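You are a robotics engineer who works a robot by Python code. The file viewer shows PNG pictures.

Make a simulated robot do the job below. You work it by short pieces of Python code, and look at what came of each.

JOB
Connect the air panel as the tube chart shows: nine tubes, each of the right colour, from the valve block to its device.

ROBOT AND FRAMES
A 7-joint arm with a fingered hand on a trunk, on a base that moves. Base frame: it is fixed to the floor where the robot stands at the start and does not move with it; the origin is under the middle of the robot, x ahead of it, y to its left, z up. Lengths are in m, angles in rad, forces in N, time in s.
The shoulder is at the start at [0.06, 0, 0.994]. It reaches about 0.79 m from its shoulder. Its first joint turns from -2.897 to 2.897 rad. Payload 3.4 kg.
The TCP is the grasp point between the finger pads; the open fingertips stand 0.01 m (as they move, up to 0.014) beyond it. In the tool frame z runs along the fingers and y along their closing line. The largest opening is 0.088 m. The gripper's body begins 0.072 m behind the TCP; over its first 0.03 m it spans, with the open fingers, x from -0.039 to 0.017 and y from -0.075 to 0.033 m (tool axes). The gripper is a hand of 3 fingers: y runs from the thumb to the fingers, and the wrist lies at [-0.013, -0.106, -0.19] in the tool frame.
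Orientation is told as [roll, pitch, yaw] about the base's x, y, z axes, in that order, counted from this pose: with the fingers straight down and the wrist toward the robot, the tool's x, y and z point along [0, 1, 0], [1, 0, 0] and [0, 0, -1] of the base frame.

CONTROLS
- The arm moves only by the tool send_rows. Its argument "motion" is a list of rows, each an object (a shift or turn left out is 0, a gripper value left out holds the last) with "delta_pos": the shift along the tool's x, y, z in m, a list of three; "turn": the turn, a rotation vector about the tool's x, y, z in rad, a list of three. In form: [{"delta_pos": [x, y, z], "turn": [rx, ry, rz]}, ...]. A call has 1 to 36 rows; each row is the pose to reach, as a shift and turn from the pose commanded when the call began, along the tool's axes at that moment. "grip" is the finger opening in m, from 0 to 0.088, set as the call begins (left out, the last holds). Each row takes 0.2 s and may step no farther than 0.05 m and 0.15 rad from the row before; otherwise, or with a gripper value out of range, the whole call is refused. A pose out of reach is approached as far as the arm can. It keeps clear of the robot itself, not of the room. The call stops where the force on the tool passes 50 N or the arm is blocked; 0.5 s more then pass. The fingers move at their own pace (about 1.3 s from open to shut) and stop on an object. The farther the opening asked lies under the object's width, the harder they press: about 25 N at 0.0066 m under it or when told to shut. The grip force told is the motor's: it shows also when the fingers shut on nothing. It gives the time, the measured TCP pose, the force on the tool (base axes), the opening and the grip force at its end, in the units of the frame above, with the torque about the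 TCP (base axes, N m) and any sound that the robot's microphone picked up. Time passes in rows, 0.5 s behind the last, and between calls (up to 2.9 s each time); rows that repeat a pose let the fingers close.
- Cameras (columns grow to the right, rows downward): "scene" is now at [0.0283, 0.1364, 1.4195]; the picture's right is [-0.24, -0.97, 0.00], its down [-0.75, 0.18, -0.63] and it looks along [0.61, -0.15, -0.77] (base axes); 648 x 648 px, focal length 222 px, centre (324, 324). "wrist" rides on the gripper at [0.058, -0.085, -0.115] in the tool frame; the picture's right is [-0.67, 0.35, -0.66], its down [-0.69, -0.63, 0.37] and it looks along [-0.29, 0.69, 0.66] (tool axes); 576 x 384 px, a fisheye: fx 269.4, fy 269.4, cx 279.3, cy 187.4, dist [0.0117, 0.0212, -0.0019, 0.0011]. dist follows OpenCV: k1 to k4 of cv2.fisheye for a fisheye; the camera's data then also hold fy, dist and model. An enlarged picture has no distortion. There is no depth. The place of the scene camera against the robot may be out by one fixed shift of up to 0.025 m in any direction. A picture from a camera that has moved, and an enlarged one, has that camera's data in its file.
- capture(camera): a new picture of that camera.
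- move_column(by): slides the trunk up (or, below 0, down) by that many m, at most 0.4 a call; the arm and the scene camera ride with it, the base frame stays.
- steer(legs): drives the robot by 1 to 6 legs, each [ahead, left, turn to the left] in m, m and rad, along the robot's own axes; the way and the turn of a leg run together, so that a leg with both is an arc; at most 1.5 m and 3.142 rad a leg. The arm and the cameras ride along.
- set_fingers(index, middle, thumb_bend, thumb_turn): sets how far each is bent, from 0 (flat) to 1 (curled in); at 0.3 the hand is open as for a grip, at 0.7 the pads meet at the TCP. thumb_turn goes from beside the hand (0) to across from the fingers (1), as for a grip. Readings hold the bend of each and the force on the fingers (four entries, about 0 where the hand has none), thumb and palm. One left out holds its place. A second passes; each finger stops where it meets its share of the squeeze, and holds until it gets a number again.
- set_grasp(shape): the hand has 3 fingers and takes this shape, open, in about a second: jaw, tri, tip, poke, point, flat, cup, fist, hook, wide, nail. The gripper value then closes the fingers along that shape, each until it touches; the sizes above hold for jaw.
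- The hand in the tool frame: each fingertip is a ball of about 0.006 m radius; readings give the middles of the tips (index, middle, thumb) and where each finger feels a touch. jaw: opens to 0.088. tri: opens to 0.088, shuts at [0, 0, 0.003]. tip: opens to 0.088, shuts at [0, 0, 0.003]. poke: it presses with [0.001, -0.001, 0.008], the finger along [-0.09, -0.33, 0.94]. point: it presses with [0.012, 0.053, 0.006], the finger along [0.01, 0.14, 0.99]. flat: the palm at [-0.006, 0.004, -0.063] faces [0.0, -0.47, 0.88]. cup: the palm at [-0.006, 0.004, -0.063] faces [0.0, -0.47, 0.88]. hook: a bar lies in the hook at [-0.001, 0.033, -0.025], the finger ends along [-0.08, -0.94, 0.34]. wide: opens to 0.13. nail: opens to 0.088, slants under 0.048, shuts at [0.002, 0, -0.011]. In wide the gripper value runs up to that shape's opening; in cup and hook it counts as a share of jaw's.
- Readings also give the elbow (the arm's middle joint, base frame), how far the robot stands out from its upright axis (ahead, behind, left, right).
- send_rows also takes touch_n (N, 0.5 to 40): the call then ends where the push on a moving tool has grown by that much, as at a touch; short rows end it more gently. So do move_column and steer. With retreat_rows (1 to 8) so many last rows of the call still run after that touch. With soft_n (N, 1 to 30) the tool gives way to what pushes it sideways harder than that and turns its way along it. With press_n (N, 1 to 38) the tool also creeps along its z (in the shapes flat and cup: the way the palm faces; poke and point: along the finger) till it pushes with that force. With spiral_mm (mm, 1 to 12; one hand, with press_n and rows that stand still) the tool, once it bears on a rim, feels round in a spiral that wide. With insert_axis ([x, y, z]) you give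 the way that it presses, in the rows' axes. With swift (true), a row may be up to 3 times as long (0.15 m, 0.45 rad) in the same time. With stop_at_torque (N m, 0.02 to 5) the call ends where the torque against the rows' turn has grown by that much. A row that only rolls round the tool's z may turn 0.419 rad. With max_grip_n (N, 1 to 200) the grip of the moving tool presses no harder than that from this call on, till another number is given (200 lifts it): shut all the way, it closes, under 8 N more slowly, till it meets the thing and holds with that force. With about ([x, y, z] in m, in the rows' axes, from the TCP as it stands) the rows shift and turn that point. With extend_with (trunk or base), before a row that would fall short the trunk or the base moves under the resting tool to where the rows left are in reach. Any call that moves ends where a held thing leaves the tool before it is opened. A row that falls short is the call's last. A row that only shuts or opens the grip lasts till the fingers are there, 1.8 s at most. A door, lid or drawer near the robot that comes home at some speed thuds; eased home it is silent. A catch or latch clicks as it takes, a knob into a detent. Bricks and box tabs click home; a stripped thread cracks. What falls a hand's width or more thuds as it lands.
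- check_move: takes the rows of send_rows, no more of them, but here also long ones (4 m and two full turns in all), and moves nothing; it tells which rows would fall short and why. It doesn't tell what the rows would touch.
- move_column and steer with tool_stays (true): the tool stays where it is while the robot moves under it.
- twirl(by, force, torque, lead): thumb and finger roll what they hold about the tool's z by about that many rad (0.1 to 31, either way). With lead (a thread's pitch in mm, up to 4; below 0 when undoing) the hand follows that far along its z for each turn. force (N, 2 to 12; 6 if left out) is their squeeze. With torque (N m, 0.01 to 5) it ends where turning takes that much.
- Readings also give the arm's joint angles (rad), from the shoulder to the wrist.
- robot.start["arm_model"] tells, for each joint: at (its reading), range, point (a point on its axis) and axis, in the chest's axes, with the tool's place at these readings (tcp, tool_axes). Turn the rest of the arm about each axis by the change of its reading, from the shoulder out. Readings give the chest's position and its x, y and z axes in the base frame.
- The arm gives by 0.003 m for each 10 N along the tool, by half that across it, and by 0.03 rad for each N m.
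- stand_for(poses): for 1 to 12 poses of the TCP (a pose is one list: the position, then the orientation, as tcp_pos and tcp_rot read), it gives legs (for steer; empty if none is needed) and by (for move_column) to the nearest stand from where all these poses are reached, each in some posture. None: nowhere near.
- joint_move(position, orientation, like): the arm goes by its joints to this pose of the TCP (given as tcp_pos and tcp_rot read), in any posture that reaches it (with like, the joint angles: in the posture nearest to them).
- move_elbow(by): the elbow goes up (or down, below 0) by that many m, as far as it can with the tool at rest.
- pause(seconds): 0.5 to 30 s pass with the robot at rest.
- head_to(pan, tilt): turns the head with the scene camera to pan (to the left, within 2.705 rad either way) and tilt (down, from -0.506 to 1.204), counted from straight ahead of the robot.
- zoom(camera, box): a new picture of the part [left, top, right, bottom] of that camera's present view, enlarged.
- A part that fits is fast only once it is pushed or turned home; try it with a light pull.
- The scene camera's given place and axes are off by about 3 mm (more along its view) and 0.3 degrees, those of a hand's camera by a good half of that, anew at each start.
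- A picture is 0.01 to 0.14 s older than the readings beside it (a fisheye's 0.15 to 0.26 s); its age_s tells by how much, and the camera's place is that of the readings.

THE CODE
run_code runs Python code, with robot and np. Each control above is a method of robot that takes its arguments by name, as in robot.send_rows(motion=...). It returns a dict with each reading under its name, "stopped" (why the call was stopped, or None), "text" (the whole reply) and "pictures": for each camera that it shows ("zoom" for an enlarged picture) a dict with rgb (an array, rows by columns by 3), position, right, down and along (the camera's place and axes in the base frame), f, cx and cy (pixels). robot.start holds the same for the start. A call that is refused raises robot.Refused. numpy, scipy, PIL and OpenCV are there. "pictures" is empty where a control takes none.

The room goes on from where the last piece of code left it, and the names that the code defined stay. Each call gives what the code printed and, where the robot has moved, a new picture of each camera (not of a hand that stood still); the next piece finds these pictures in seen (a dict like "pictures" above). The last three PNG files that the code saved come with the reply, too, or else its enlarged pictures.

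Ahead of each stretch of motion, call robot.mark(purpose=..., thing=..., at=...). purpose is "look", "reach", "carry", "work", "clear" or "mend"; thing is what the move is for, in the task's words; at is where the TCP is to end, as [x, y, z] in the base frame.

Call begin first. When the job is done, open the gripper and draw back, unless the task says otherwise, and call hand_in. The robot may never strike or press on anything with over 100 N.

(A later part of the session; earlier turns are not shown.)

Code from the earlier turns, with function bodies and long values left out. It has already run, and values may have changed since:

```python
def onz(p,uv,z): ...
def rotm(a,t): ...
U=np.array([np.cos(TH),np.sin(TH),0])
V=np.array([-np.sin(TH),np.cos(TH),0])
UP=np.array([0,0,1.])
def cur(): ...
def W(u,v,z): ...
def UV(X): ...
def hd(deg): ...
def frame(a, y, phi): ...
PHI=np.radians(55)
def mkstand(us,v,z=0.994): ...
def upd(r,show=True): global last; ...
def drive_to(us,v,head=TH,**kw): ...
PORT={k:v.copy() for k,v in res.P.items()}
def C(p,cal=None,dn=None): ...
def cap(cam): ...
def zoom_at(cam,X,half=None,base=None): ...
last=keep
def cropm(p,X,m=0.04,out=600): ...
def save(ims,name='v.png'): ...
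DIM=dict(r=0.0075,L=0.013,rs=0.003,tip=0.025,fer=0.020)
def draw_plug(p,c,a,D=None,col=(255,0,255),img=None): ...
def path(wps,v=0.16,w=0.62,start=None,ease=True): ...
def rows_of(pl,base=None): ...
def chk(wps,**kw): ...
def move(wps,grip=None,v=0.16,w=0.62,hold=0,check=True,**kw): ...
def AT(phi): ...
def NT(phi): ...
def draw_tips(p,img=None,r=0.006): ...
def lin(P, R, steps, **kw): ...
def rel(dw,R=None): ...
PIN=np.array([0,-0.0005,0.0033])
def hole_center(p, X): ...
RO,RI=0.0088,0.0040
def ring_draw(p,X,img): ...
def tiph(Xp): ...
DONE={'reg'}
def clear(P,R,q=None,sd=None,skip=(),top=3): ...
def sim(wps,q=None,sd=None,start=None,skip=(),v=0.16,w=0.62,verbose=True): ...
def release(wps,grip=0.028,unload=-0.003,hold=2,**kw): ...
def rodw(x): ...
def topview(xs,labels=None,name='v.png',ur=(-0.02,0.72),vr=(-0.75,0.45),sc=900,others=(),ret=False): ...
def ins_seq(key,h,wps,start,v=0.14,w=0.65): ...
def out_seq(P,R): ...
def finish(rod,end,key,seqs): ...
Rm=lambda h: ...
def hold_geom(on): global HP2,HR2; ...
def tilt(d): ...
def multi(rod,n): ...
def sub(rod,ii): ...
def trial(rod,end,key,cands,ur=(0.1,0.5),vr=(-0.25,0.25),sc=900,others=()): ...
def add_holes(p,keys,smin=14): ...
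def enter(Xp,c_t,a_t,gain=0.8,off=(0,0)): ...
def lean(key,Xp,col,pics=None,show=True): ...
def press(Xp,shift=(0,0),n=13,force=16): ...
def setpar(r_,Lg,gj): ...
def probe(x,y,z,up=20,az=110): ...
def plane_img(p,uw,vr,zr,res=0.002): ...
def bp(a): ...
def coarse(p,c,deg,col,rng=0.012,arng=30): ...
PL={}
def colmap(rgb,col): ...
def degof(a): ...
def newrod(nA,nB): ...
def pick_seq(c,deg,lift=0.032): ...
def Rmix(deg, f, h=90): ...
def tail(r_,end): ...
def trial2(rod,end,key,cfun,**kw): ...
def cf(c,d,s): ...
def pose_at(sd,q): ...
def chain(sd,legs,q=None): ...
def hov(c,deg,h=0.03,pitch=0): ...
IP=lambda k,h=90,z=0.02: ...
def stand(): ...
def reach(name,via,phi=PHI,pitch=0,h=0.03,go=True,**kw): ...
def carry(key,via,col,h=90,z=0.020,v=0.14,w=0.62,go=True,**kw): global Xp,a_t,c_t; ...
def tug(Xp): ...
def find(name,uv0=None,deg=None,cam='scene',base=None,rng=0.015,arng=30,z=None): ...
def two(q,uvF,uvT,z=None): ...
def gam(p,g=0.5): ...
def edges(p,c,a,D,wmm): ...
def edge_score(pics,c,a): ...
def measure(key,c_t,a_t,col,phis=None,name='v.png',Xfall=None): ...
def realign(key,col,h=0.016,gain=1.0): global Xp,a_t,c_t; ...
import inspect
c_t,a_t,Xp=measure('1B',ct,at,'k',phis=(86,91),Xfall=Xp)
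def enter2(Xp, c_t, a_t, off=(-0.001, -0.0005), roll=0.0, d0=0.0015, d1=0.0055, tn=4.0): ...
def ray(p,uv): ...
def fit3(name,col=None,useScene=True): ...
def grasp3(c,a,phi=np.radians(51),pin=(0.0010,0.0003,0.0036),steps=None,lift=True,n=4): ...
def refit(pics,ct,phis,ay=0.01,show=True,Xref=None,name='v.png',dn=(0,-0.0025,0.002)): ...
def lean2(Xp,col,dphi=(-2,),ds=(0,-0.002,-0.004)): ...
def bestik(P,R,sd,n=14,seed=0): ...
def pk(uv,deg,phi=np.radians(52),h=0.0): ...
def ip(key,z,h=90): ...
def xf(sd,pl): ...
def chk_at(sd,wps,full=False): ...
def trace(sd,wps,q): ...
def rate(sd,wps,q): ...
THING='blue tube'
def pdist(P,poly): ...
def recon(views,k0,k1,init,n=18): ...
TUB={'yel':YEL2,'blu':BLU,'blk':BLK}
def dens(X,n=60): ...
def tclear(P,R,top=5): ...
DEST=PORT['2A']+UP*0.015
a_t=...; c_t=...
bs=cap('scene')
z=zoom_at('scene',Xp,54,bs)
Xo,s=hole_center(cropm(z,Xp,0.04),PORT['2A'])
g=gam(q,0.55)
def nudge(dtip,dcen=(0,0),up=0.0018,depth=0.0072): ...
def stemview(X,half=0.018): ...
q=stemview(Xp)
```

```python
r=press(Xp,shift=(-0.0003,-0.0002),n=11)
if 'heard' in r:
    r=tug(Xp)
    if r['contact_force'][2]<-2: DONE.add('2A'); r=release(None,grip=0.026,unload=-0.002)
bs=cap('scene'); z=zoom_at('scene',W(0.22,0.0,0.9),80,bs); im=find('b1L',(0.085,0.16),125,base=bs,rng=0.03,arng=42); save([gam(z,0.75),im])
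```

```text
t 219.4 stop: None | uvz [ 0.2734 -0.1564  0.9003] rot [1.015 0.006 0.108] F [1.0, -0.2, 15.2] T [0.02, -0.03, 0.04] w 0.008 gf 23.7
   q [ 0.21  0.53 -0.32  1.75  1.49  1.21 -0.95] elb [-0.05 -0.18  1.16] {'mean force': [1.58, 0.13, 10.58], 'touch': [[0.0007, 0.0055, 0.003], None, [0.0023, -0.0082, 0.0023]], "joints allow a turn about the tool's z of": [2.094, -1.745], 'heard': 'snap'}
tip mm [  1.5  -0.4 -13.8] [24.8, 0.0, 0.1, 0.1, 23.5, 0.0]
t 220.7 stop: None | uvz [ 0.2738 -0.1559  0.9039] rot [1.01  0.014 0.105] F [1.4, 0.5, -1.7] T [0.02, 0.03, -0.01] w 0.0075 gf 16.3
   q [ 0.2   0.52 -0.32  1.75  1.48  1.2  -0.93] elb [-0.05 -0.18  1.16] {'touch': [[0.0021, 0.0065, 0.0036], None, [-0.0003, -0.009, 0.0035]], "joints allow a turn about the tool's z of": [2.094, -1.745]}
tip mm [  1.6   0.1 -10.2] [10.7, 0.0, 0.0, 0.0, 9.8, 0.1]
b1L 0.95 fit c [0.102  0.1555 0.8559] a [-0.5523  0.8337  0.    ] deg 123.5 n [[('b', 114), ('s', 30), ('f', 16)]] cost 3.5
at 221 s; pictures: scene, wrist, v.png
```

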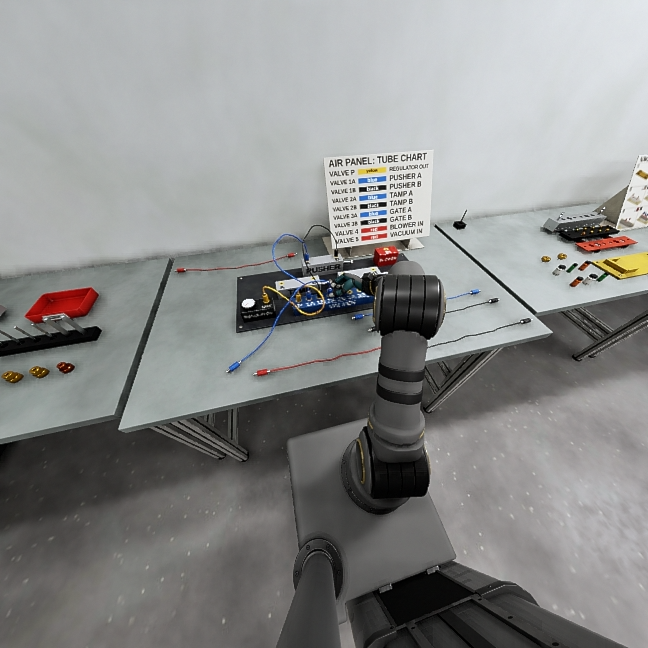

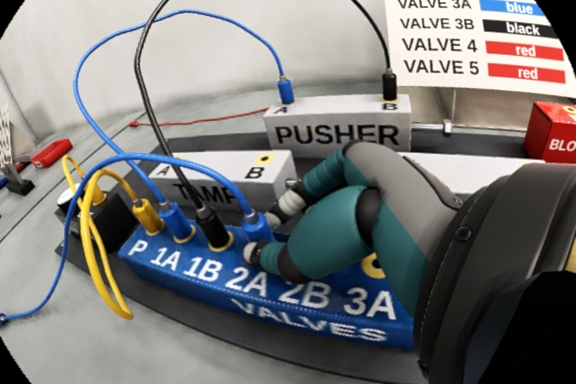

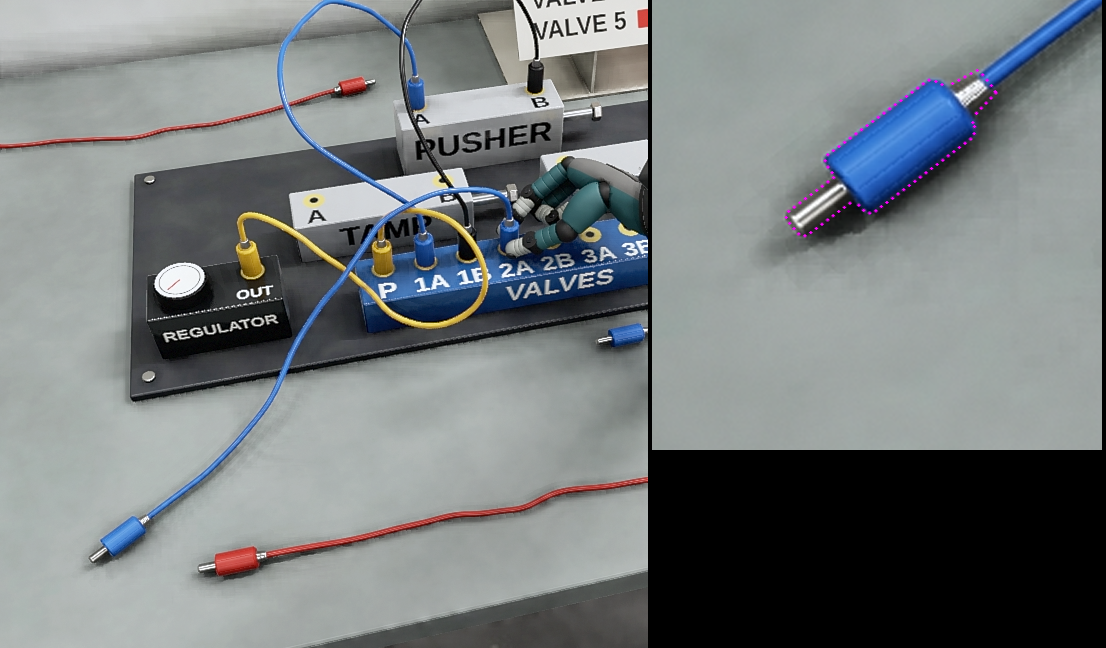

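```python
DONE.add('2A'); r=release(None,grip=0.026,unload=-0.001)
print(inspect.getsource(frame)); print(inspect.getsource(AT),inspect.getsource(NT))
def R2(deg,f=0,phi=PHI):
    # mirrored hold: plug pointing to deg, tipped down by the share f of 90 degrees
    a=hd(deg); R=frame(a,-np.cross(UP,a),-phi); return rotm(np.cross(UP,a),f*np.pi/2)@R
R=R2(123.5); print(R@AT(-PHI),hd(123.5),R[:,2])
CT2=np.array([-0.001,0.0005,0.0036])
def ip2(key,z,m,phi=PHI,ct=CT2):
    R=R2(m,1,phi); return PORT[key]+UP*z-R@(ct+DIM['tip']*AT(-phi)),R
for ph in (45,55,63):
  for m in (30,45,60,75,90):
    P,R=ip2('tA',-0.012,m,np.radians(ph)); print(ph,m,[(k,round(d*1000)) for k,d in clear(P,R,top=3)],tclear(P,R,3),'wrist',np.round(UV(P+R@[-0.013,-0.106,-0.19]),2))
bs=cap('scene'); save([gam(cropm(zoom_at('scene',PORT['2A'],54,bs),PORT['2A']+UP*0.015,0.05,600),0.7)])
```

```text
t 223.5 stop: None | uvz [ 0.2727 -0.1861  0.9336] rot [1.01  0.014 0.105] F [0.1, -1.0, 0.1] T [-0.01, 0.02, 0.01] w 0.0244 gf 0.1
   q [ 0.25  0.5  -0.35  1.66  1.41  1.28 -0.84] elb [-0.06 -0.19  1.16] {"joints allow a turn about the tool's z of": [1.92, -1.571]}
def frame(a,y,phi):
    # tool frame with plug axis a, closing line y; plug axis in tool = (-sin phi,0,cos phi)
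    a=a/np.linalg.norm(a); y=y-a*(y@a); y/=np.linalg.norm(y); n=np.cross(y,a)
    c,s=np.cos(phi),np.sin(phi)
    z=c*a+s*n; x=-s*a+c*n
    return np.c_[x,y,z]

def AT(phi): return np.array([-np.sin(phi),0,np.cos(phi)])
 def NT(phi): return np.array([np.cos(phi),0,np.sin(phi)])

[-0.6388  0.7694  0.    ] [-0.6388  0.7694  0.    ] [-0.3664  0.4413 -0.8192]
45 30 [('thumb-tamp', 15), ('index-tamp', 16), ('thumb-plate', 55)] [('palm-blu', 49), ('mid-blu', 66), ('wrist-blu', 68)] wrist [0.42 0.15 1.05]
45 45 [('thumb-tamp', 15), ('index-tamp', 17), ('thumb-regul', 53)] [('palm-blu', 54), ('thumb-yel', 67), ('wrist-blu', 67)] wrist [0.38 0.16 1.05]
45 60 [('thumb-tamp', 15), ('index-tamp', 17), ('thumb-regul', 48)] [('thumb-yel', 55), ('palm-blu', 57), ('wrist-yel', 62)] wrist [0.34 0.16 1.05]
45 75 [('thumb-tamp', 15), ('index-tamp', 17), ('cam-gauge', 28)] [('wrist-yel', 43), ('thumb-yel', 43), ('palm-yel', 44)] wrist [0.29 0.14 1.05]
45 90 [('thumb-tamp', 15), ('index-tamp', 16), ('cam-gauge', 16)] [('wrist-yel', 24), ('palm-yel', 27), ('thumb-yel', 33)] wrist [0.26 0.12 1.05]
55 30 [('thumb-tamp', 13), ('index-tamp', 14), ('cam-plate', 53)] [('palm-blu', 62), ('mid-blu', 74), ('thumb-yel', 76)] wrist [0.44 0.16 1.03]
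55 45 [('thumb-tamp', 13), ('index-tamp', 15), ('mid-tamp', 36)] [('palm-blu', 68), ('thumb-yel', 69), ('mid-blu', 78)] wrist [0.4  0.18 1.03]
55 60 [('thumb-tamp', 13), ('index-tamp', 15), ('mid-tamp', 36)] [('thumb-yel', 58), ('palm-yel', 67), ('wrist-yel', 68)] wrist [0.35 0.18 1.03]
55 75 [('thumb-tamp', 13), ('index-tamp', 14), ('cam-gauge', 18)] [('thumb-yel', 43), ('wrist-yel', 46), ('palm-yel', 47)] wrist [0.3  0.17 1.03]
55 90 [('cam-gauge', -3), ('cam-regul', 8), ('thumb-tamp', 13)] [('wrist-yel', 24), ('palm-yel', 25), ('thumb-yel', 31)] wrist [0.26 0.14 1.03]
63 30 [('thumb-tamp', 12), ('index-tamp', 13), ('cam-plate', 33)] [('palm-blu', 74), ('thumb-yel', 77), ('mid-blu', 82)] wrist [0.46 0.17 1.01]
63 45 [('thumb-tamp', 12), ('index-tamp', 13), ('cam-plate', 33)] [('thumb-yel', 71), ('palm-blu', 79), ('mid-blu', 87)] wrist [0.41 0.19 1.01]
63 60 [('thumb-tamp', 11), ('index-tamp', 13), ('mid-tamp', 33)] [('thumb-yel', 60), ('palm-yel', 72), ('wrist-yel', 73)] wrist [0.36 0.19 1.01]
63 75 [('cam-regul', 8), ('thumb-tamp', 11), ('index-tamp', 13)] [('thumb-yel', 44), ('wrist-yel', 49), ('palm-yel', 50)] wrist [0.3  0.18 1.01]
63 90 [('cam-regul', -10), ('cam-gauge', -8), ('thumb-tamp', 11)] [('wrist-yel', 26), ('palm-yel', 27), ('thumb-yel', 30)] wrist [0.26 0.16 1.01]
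at 223 s; pictures: scene, wrist, v.png
```

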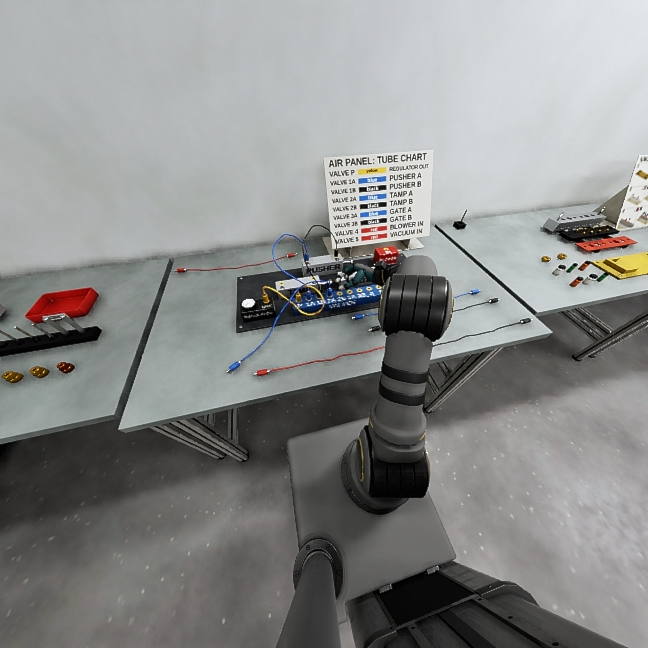

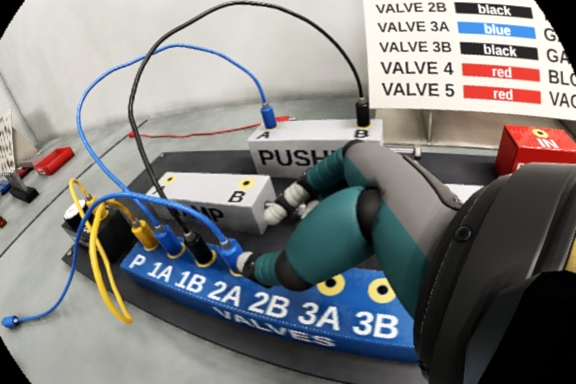

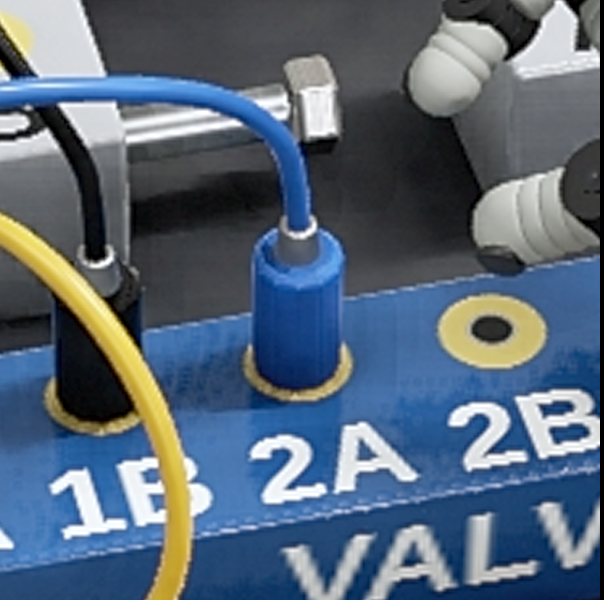

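```python
TUB['b1']=np.array([(0.275,-0.153,0.924),(0.27,-0.147,0.955),(0.25,-0.11,0.985),(0.225,-0.05,0.985),(0.2,0.0,0.955),(0.175,0.05,0.905),(0.145,0.10,0.868),(0.113,0.139,0.856)])
def tsim(wps,start=None,skip=()):
    best={}; keep={k:TUB.pop(k) for k in skip}
    for P,R in path(wps,start=start):
        for k,d in tclear(P,R): best[k]=min(best.get(k,999),d)
    TUB.update(keep); print('   tubes',sorted(best.items(),key=lambda t:t[1])[:4])
c,a=PL['b1L']; ph2=np.radians(48); Rg=R2(degof(a),0,ph2); PIN2=np.array([0,-0.0005,0.0033]); Pg=c-Rg@PIN2
sd=mkstand(-0.185,0.12,0.95); dB=W(-0.185,0.12,0)-W(*UV(last['chest position'])[:2],0)-0.06*U; print(UV(W(0,0,0)+dB))
Pm=W(0.095,0.135,0.935); w0=[(W(.22,-.2,.96),Rmix(-90,.9)),(Pm-dB,Rg)]
q=sim(w0); tsim(w0); print(chk(w0)); tsim([(Pm,Rg)],start=(Pm-dB,Rg))
via2=[(W(.17,.17,.975),R2(105,.35,ph2)),(W(.30,.12,1.0),R2(76,.8,ph2)),(W(.36,.035,.965),R2(65,1,ph2))]
q=chain(sd,[('pick',[(Pg+UP*0.03,Rg),(Pg,Rg)]),('tA',[(Pg+UP*0.032,Rg)]+via2+[ip2('tA',0.02,65,ph2),ip2('tA',-0.012,65,ph2)])],q)
tsim(via2+[ip2('tA',0.02,65,ph2)],start=(Pg+UP*0.032,Rg),skip=('b1',))
```

```text
[0.0222 0.2583 0.    ]
sim rows 10 err 0.0000 margin 0.40 maxdq 0.13 q [ 0.16 -0.01 -0.38  2.17  0.9   1.42 -1.21] [('index-plug2A', 38), ('thumb-plug2A', 42), ('thumb-valve', 45), ('index-valve', 56), ('mid-valve', 75)]
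   tubes [('index-b1', 39), ('thumb-b1', 42), ('index-yel', 62), ('mid-b1', 63)]
10 rows: every row is in reach
True
   tubes [('mid-b1', 47), ('palm-b1', 48), ('palm-yel', 52), ('mid-yel', 54)]
pick     sim rows 6 err 0.0000 margin 0.31 maxdq 0.07 q [ 0.13  0.17 -0.34  2.25  1.03  1.27 -1.43] [('mid-table', 19), ('mid-plate', 63), ('palm-plate', 66), ('palm-gauge', 86), ('mid-gauge', 87)]
tA       sim rows 22 err 0.0001 margin 0.31 maxdq 0.24 q [ 0.07  0.78  0.25  1.13 -1.25  1.25  0.68] [('thumb-tamp', 14), ('index-tamp', 16), ('mid-table', 25), ('cam-regul', 44), ('cam-gauge', 47)]
   tubes [('palm-blu', 41), ('mid-blu', 49), ('thumb-yel', 54), ('thumb-blu', 58)]
at 223 s; pictures: scene, wrist
```

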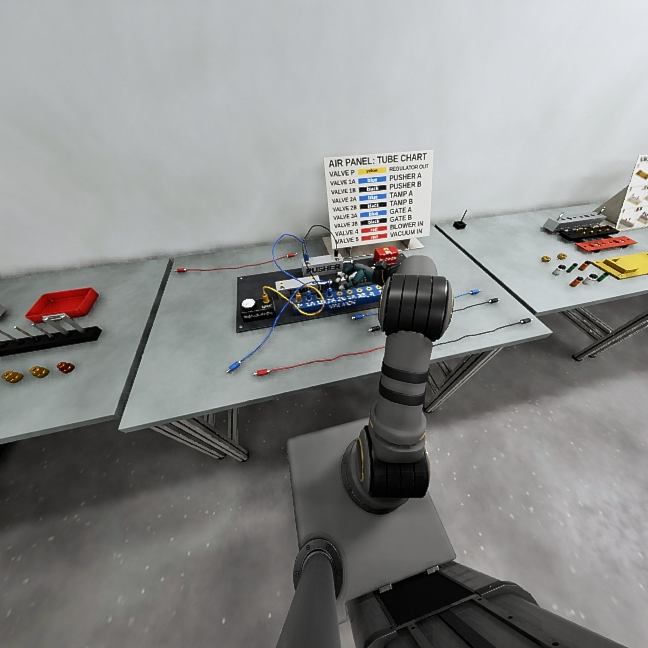

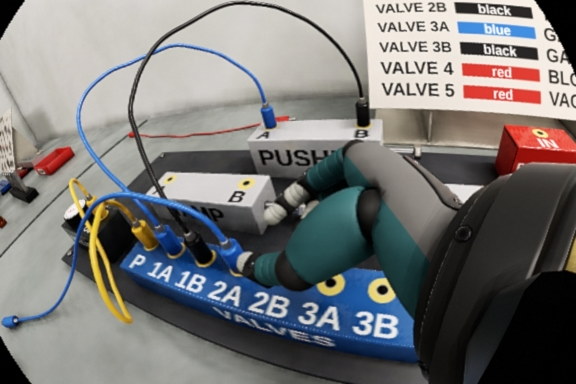

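```python
robot.mark(purpose='reach',thing=THING,at=[float(x) for x in Pg])
r=move(w0,check=False)
if not r['stopped']: r=drive_to(-0.185,0.12)
if not r['stopped']:
    r=move([(Pg+UP*0.03,Rg)],hold=2,v=0.12)
    save([find('b1L',cam='wrist',rng=0.012,arng=18),find('b1L',cam='scene',rng=0.008,arng=12)] if False else [find('b1L',cam='wrist',rng=0.012,arng=18)])
```

```text
t 226.0 stop: None | uvz [ 0.0716 -0.1217  0.9365] rot [ 0.728 -0.004  0.694] F [-0.1, -0.4, 0.6] T [-0.02, 0.0, 0.0] w 0.0244 gf 0.1
   q [ 0.18 -0.03 -0.36  2.18  0.9   1.42 -1.21] elb [-0.18 -0.15  1.21] {"joints allow a turn about the tool's z of": [2.793, -1.92]}
   err mm [-1.4  1.5  1.5] rad 0.0065
t 227.9 stop: None | uvz [0.0947 0.1317 0.9365] rot [ 0.73  -0.006  0.681] F [-0.1, 0.1, -0.6] T [0.01, 0.02, 0.02] w 0.0244 gf 0.2
   q [ 0.18 -0.02 -0.36  2.17  0.9   1.42 -1.21] elb [-0.16  0.1   1.21] 
base [0.1546, 0.1396, 0.105] [-0.2424  0.1198  0.9499]
5 rows: every row is in reach
t 229.3 stop: None | uvz [0.104  0.1554 0.8883] rot [0.738 0.001 0.695] F [-0.1, -0.5, -0.4] T [0.01, 0.01, 0.0] w 0.0244 gf 0.1
   q [ 0.14  0.09 -0.32  2.24  0.98  1.31 -1.32] elb [-0.13  0.1   1.21] {'mean force': [-0.06, 0.29, -0.37], "joints allow a turn about the tool's z of": [3.142, -2.269]}
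   err mm [ 0.2  1.4 -0.1] rad 0.0053
b1L 0.00 fit c [0.105  0.1672 0.8559] a [-0.7984  0.6021 -0.    ] deg 143.0 n [[('b', 0), ('s', 7), ('f', 12)]] cost 2.3
at 229 s; pictures: scene, wrist, v.png
```

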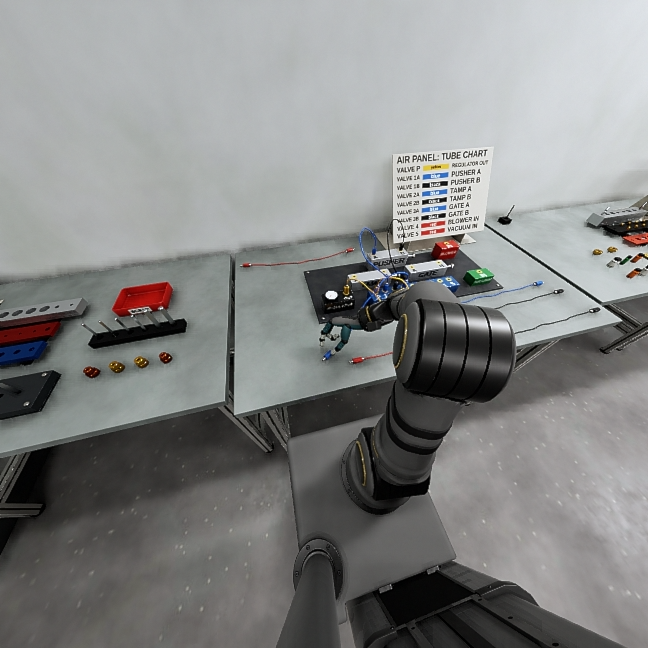

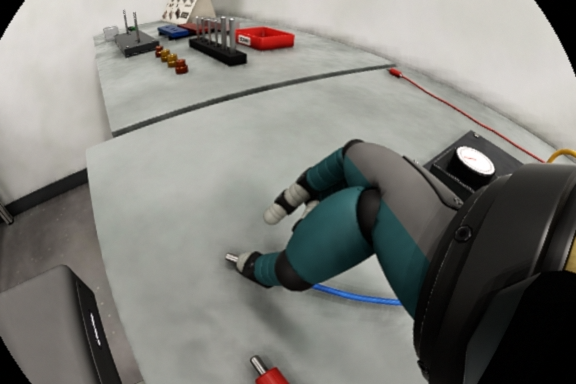

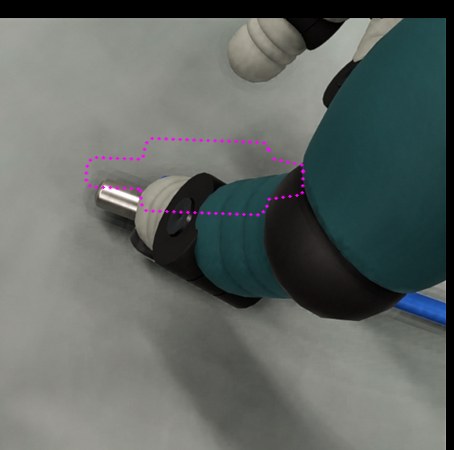

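```python
qw=find.q
im=find('b1L',(0.102,0.1555),123.5,rng=0.008,arng=12); c,a=PL['b1L']
T,R=cur(); qs=find.q
tips=[T+R@np.array(f) for f in last['fingertips']]
save([draw_tips(qs,im),draw_plug(qw,c,a)])
```

```text
b1L 0.76 fit c [0.1013 0.1549 0.8559] a [-0.5515  0.8342 -0.    ] deg 123.5 n [[('b', 88), ('s', 10), ('f', 9)]] cost 1.5
at 229 s; pictures: v.png
```

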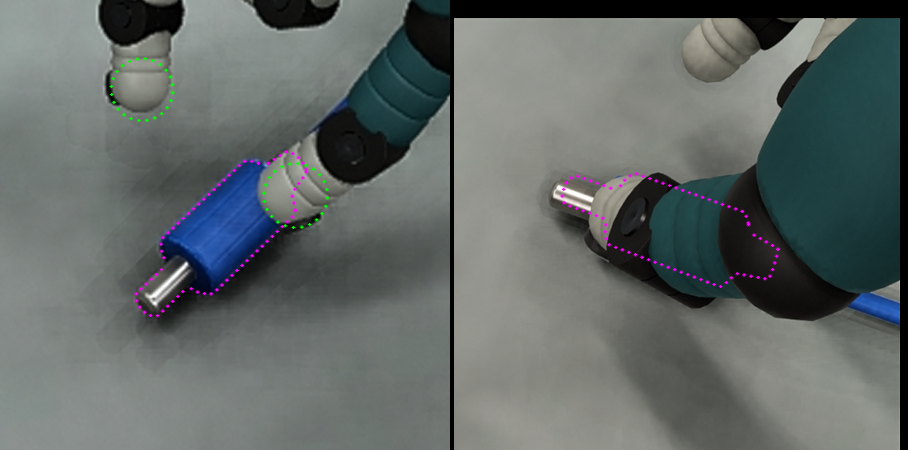

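```python
def pickR(c,Rg,z=0.8560,lift=True):
    Pg=c-Rg@PIN; Pg[2]=z-(Rg@PIN)[2]; h0=cur()[0][2]-Pg[2]
    r=lin(Pg,Rg,[UP*h for h in (h0*0.75,h0*0.45,h0*0.22,0.003,0.001,0)]); print(r['finger forces'])
    ff=r['finger forces'][0]+r['finger forces'][4]
    dz=float(np.clip((ff-2.0)*0.0005,-0.0008,0.002))
    r=upd(robot.send_rows(motion=[rel(UP*dz)]*4,grip=0.0,max_grip_n=10)); print(r['finger forces'],r['fingertips'])
    ok=r['gripper_width']>0.0075 and min(r['finger forces'][0],r['finger forces'][4])>2.5
    if lift and ok:
        robot.mark(purpose='carry',thing=THING,at=[float(x) for x in DEST])
        r=upd(robot.send_rows(motion=[rel(UP*h) for h in (0.004,0.011,0.020,0.028,0.032)])); print(r['finger forces'],r['fingertips'])
    return r
def inhand2(col,ph,c0=(0,0,0.0036),name='v.png'):
    T,R=cur(); bs=cap('scene'); bw=cap('wrist'); hs=cropm(zoom_at('scene',T,54,bs),T,0.04); hw=zoom_at('wrist',T,56,bw)
    for p in (hs,hw): p['fing']=True;p['col']=col
    inhand2.p=(hs,hw); return refit([hs,hw],np.array(c0),ph,ay=0.0,name=name)
DEST=PORT['tA']+UP*0.015
r=pickR(c+a*0.0012,R2(degof(a),0,ph2))
c_t,a_t=inhand2('b',(-46,-52))
```

```text
t 231.1 stop: None | uvz [0.1022 0.1532 0.8598] rot [ 0.726 -0.001  0.692] F [1.2, 0.1, 4.1] T [-0.04, 0.03, 0.04] w 0.026 gf 0.1
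   q [ 0.16  0.16 -0.32  2.26  1.02  1.26 -1.43] elb [-0.11  0.1   1.21] {'touch': [[-0.0038, 0.0197, 0.0087], None, [-0.004, -0.0215, 0.0094]], "joints allow a turn about the tool's z of": [3.665, -2.793]}
[1.5, 0.0, 0.1, 0.0, 3.2, 0.0]
t 232.4 stop: None | uvz [0.1019 0.1534 0.8595] rot [0.725 0.005 0.694] F [-0.5, 0.5, 0.1] T [0.02, 0.0, 0.0] w 0.0138 gf 5.1
   q [ 0.16  0.16 -0.32  2.26  1.02  1.26 -1.42] elb [-0.11  0.1   1.2 ] {'mean force': [0.05, -0.26, 1.85], 'touch': [[0.0001, 0.0081, 0.0032], None, [0.0013, -0.0067, 0.0022]], "joints allow a turn about the tool's z of": [3.665, -2.618]}
[7.1, 0.0, 0.1, 0.1, 7.3, 0.0] [[-0.0003, 0.0112, 0.0034], [-0.0076, -0.002, -0.0422], [0.0012, -0.0107, 0.0019]]
t 234.1 stop: None | uvz [0.1023 0.1527 0.8924] rot [0.725 0.005 0.692] F [-0.2, -0.2, 0.1] T [0.01, -0.02, -0.02] w 0.013 gf 5.2
   q [ 0.15  0.06 -0.32  2.24  0.97  1.31 -1.31] elb [-0.14  0.1   1.21] {'touch': [[0.0004, 0.0076, 0.0032], None, [0.001, -0.0073, 0.0035]], "joints allow a turn about the tool's z of": [3.142, -2.269]}
[3.4, 0.0, 0.0, 0.0, 3.4, 0.1] [[0.0009, 0.0124, 0.0028], [-0.0064, -0.0038, -0.047], [0.0012, -0.0107, 0.0019]]
   phi -49.8 ay -0.078 [0.0012 0.0016 0.0043] score 156
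   phi -50.0 ay -0.080 [0.0012 0.0017 0.0043] score 156
   phi -50.2 ay -0.084 [0.0012 0.0018 0.0044] score 157
at 234 s; pictures: scene, wrist, v.png
```

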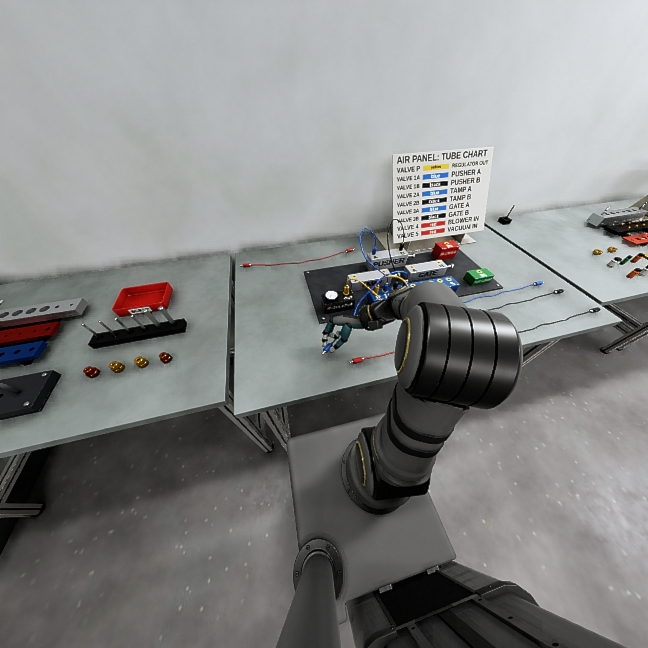

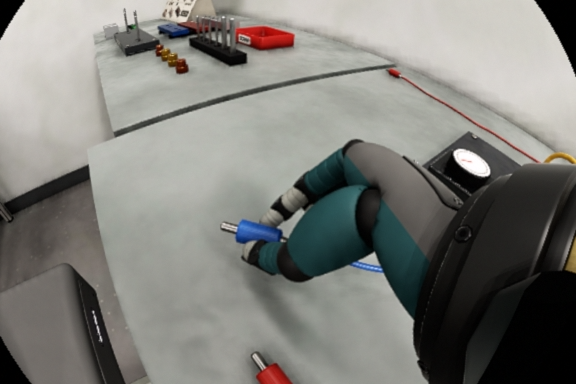

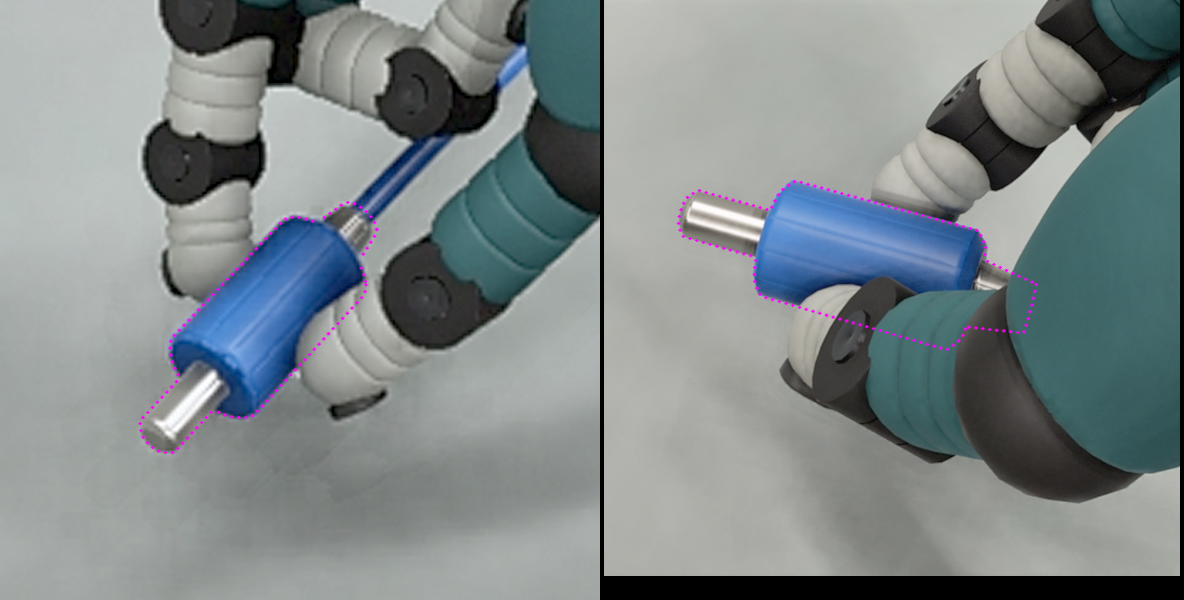

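```python
Ph,Rh=ip2('tA',0.02,65,np.radians(52),ct=np.array([0.0008,0.0012,0.004]))
wps=via2+[(Ph,Rh)]; sim(wps,v=0.14)
robot.mark(purpose='carry',thing=THING,at=[float(x) for x in Ph-UP*0.032])
r=move(wps,hold=2,v=0.14)
if r and not r['stopped']: c_t,a_t,Xp=measure('tA',c_t,a_t,'b',phis=(-46,-54,-62))
```

```text
sim rows 21 err 0.0001 margin 0.31 maxdq 0.24 q [ 0.06  0.76  0.28  1.08 -1.29  1.33  0.6 ] [('thumb-tamp', 47), ('index-tamp', 48), ('mid-table', 58), ('thumb-plugreg', 58), ('thumb-gauge', 74)]
21 rows: every row is in reach
t 238.9 stop: None | uvz [ 0.3645 -0.0051  0.944 ] rot [-0.901 -0.002 -0.326] F [-0.3, -0.1, -0.3] T [0.02, -0.02, -0.04] w 0.0129 gf 4.9
   q [ 0.04  0.76  0.23  1.08 -1.25  1.31  0.59] elb [0.02 0.12 1.12] {'mean force': [0.25, -0.13, -0.27], 'touch': [[0.0004, 0.0084, 0.003], None, [0.0007, -0.0069, 0.0025]], "joints allow a turn about the tool's z of": [0.873, -0.873]}
   err mm [ 0.8 -1.  -0. ] rad 0.0072
scene ring offset uv mm [-0.2  5.6] score 0.1
wrist ring offset uv mm [-1.5 -6.1] score 4.9
   phi -47.0 ay 0.013 [0.0011 0.0005 0.0024] score 111
   phi -46.8 ay 0.015 [0.0012 0.0005 0.0024] score 112
   phi -46.7 ay 0.017 [0.0011 0.0006 0.0026] score 114
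tip-port mm [ 0.8 -2.5 20.7] centre [ 1.3 -0.4 45.3] tilt [-1.1 -4.9]
at 239 s; pictures: scene, wrist, v.png
```

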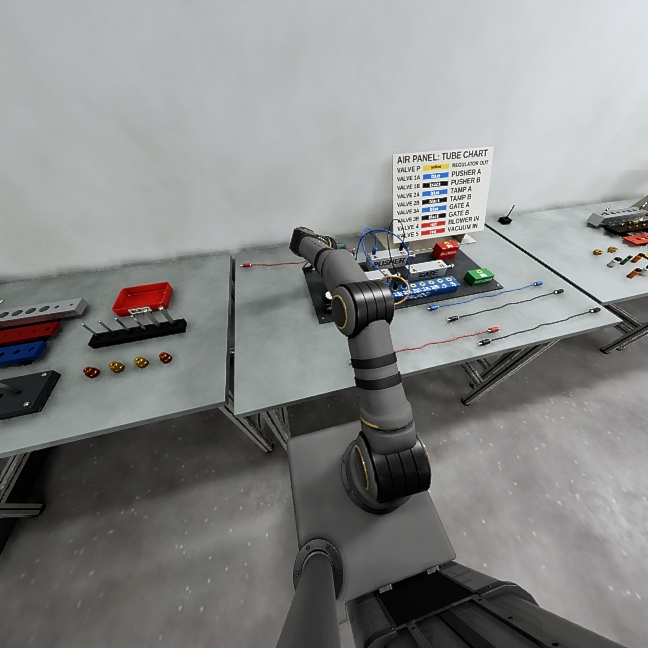

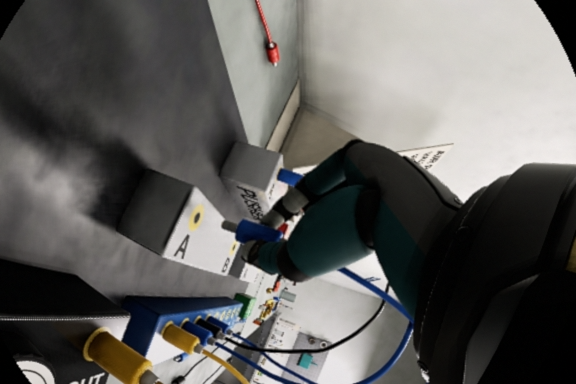

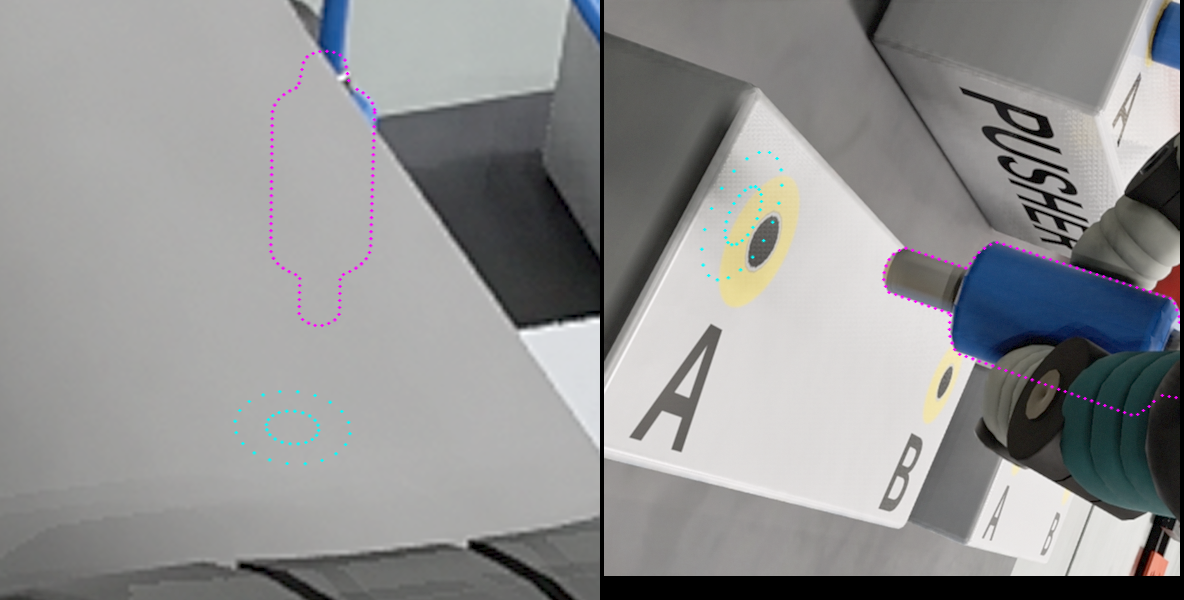

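```python
hw=measure.pics[1]; bw=cap('wrist')
for k,px in (('tA',(161,240)),('tB',(341,382))):
    o,d=ray(C(hw),px); X=PORT[k]; print(k,'perp offset uvz mm',np.round((UV(o+d*((X-o)@d))-UV(X))*1000,1),'dist %.3f'%((X-o)@d),'dir',np.round([d@U,d@V,d[2]],2))
zr=zoom_at('wrist',PORT['reg']+UP*0.01,50,bw); zp=zoom_at('wrist',PORT['1A']+UP*0.01,50,bw)
ims=[]
for z_,ks in ((zr,['reg']),(zp,['P','1A','1B','2A'])):
    im=gam(z_,0.7)['rgb'].copy()
    for k in ks: im=ring_draw(z_,PORT[k],im); im=np.array(im['rgb'] if isinstance(im,dict) else im)
    ims.append(im)
save(ims)
```

```text
tA perp offset uvz mm [-2.1 -1.7  3. ] dist 0.175 dir [ 0.12 -0.9  -0.42]
tB perp offset uvz mm [-1.9 -1.   3.1] dist 0.278 dir [ 0.07 -0.96 -0.26]
at 239 s; pictures: v.png
```

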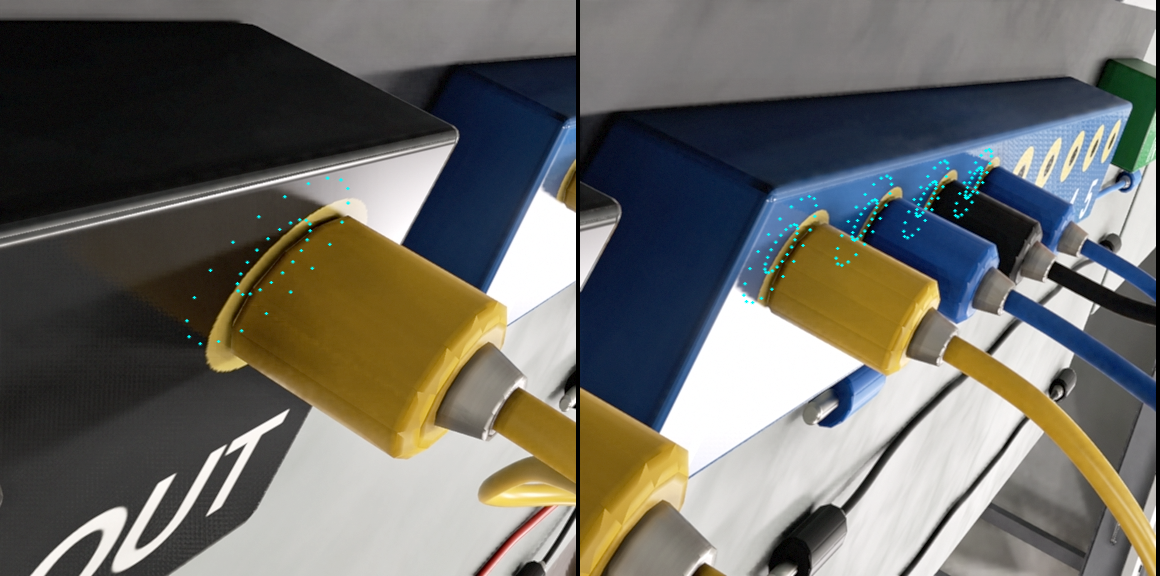

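```python
def camshift(obs):
    A=np.zeros((3,3)); b=np.zeros(3)
    for p,px,X,w in obs:
        o,d=ray(C(p),px); M=(np.eye(3)-np.outer(d,d))*w; A+=M; b+=M@(X-o)
    s=np.linalg.solve(A,b)
    for p,px,X,w in obs:
        o,d=ray(C(p),px); print('  res mm',np.round(np.linalg.norm(np.cross(X-o-s,d))*1000,2))
    return s
s=camshift([(hw,(161,240),PORT['tA'],3),(hw,(341,382),PORT['tB'],0.5),(zr,(286,285),PORT['reg'],1),(zp,(212,258),PORT['P'],0.7)])
print('camera shift uvz',np.round([s@U,s@V,s[2]],4))
X0=PORT['tA']-s; Xo,sc=hole_center(hw,X0); print('ring',np.round((UV(Xo)-UV(X0))*1000,1),sc)
for dz in (-0.001,0,0.001):
    o=np.array(C(hw)['position']); X1=onz(C(hw),(161,240),X0[2]+dz); Xo,sc=hole_center(hw,X1); print(dz,np.round((UV(Xo)-UV(X0))*1000,1),sc)
Xp=hole_center(hw,X0)[0]; T,R=cur()
print('c_t from the pick',inhand2.p and None)
ct,at=refit([hw],np.array([0.0012,0.0012,0.0036]),(-47,-50),ay=-0.02,Xref=Xp,dn=(0,))
```

```text
res mm 0.31
  res mm 0.2
  res mm 0.63
  res mm 1.25
camera shift uvz [ 0.002   0.0015 -0.0028]
ring [-0.4 -0.3  0. ] 14.7356415
-0.001 [-0.1 -2.6 -1. ] 13.186954
0 [-0.5 -0.2  0. ] 14.739552
0.001 [-0.7  2.   1. ] 16.206173
c_t from the pick None
   phi -48.7 ay -0.016 [0.0003 0.0021 0.0045] score 87
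   phi -48.8 ay -0.017 [0.0003 0.0021 0.0045] score 87
   phi -48.9 ay -0.019 [0.0002 0.0023 0.0048] score 86
tip-port mm [ 2.9 -1.6 17.2] centre [ 3.8 -0.7 41.8] tilt [-2. -2.]
at 239 s; pictures: v.png
```

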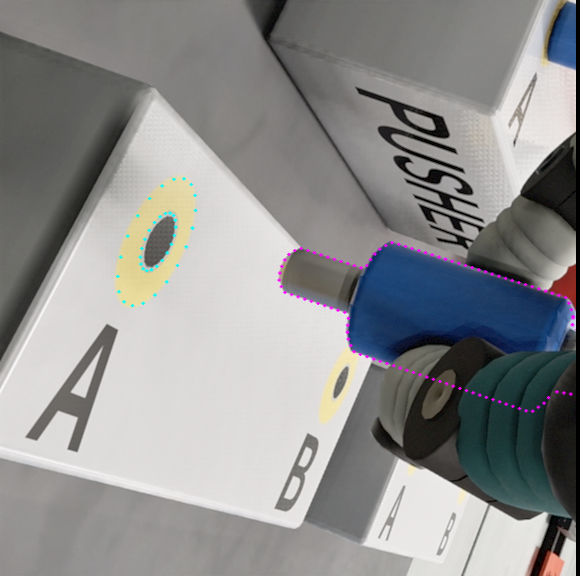

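```python
for dz in (0,0.0005,0.001,0.0015,0.002,0.003):
    X1=onz(C(hw),(161,240),X0[2]+dz); Xo,sc=hole_center(hw,X1); print(dz,np.round((UV(Xo)-UV(X0))*1000,1),sc)
print(RO,RI)
# same size test on an earlier, fully visible ring seen by this camera from a known pose
w1=zoom_at('wrist',PORT['tB'],40,bw)
for dz in (-0.001,0,0.001,0.002):
    o,d=ray(C(hw),(341,382)); X1=o+d*((PORT['tB'][2]-s[2]+dz-o[2])/d[2]); Xo,sc=hole_center(w1,X1); print('tB',dz,np.round((UV(Xo)-UV(PORT['tB']-s))*1000,1),sc)
```

```text
0 [-0.5 -0.2  0. ] 14.739552
0.0005 [-0.6  0.9  0.5] 15.528857
0.001 [-0.7  2.   1. ] 16.206173
0.0015 [-0.8  3.   1.5] 16.75152
0.002 [-1.   4.1  2. ] 17.118689
0.003 [-1.2  6.1  3. ] 17.141376
0.0088 0.004
tB -0.001 [ 0.1 -3.  -1. ] 9.3382635
tB 0 [-0.   0.6  0. ] 9.785694
tB 0.001 [-0.3  4.3  1. ] 10.208483
tB 0.002 [-0.5  7.7  2. ] 10.500618
at 239 s; pictures: 587_zoom.png
```

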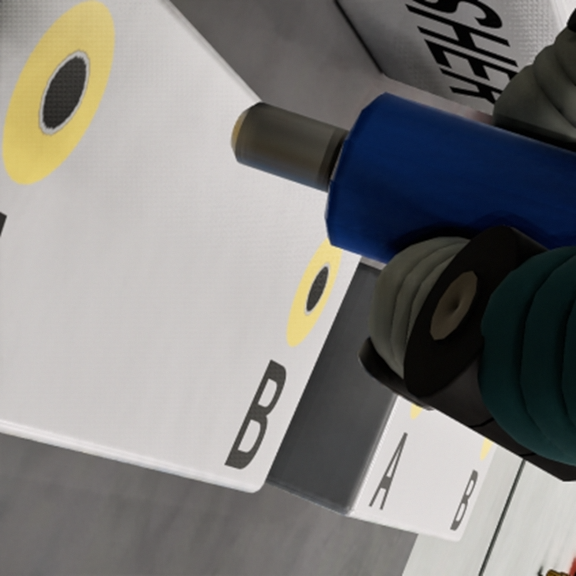

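```python
c_t,a_t=ct,at
r=enter(Xp,c_t,a_t,0.6,off=(0.0,0.0006))
w=zoom_at('wrist',Xp+UP*0.008,40,cap('wrist')); save([gam(w,0.7)])
```

```text
t 242.2 stop: stopped in row 12: the force on the tool changed by as much as was asked; the commanded pose now lies on the row's line, as far along as the tool got | uvz [ 0.3601 -0.0025  0.9213] rot [-0.876 -0.015 -0.327] F [0.6, -0.7, -0.4] T [0.0, -0.01, 0.05] w 0.0129 gf 10.1
   q [ 0.04  0.75  0.22  1.17 -1.26  1.26  0.68] elb [0.02 0.12 1.12] {'touch': [[-0.0001, 0.0079, 0.0032], None, [0.0013, -0.0065, 0.0027]], "joints allow a turn about the tool's z of": [1.047, -1.047], 'stopped in row 12': "the force on the tool changed by as much as was asked; the commanded pose now lies on the row's line, as far along as the tool got"}
tip mm [-0.8  1.5 -5.6] [8.3, 0.0, 0.0, 0.0, 8.2, 0.0]
at 242 s; pictures: scene, wrist, v.png
```

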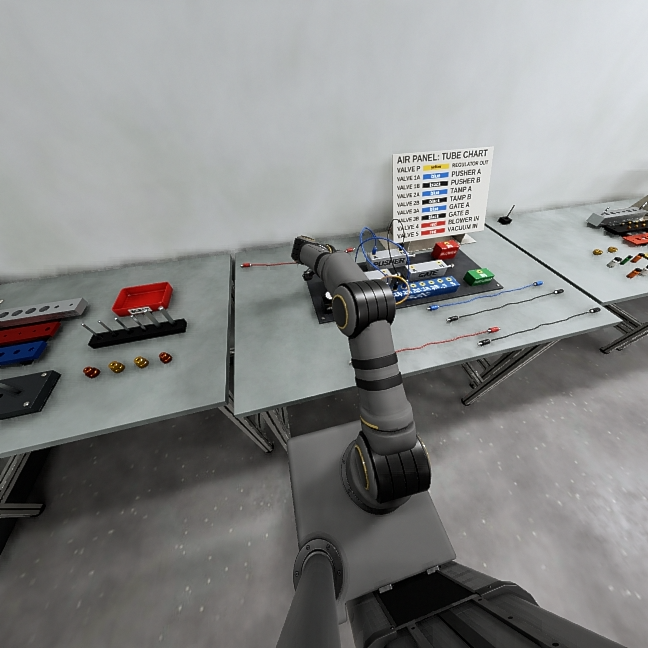

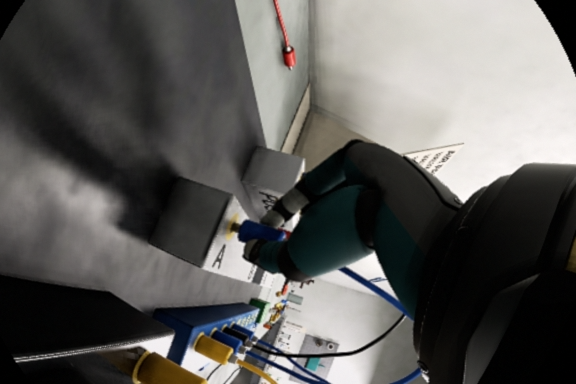

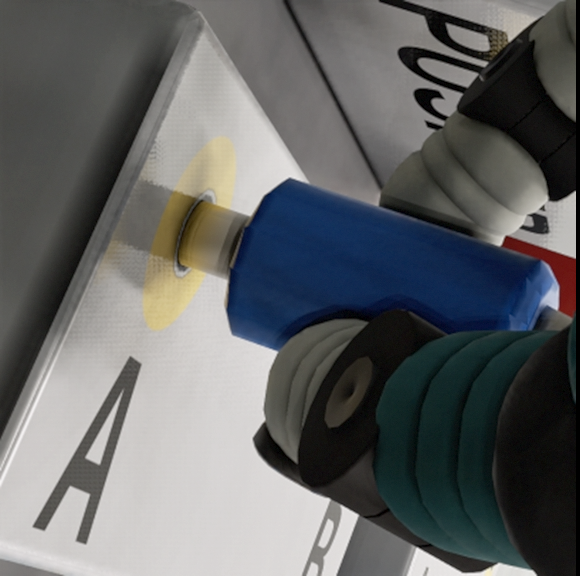

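```python
r=press(Xp,shift=(0.0,0.0),n=11)
if 'heard' in r: r=tug(Xp)
w=zoom_at('wrist',Xp+UP*0.008,40,cap('wrist')); save([gam(w,0.7)])
```

```text
t 244.6 stop: None | uvz [0.3629 0.0042 0.9063] rot [-0.874 -0.017 -0.32 ] F [5.3, 10.4, 15.4] T [-0.1, -0.07, 0.07] w 0.008 gf 24.5
   q [ 0.02  0.78  0.21  1.16 -1.27  1.25  0.72] elb [0.03 0.12 1.11] {'mean force': [4.5, 6.67, 8.71], 'touch': [[-0.0022, 0.0083, 0.0075], None, [-0.0067, -0.0059, 0.006]], "joints allow a turn about the tool's z of": [0.873, -1.222]}
tip mm [  2.    8.3 -20.6] [23.9, 0.0, 0.0, 0.0, 19.3, 0.1]
at 245 s; pictures: scene, wrist, v.png
```

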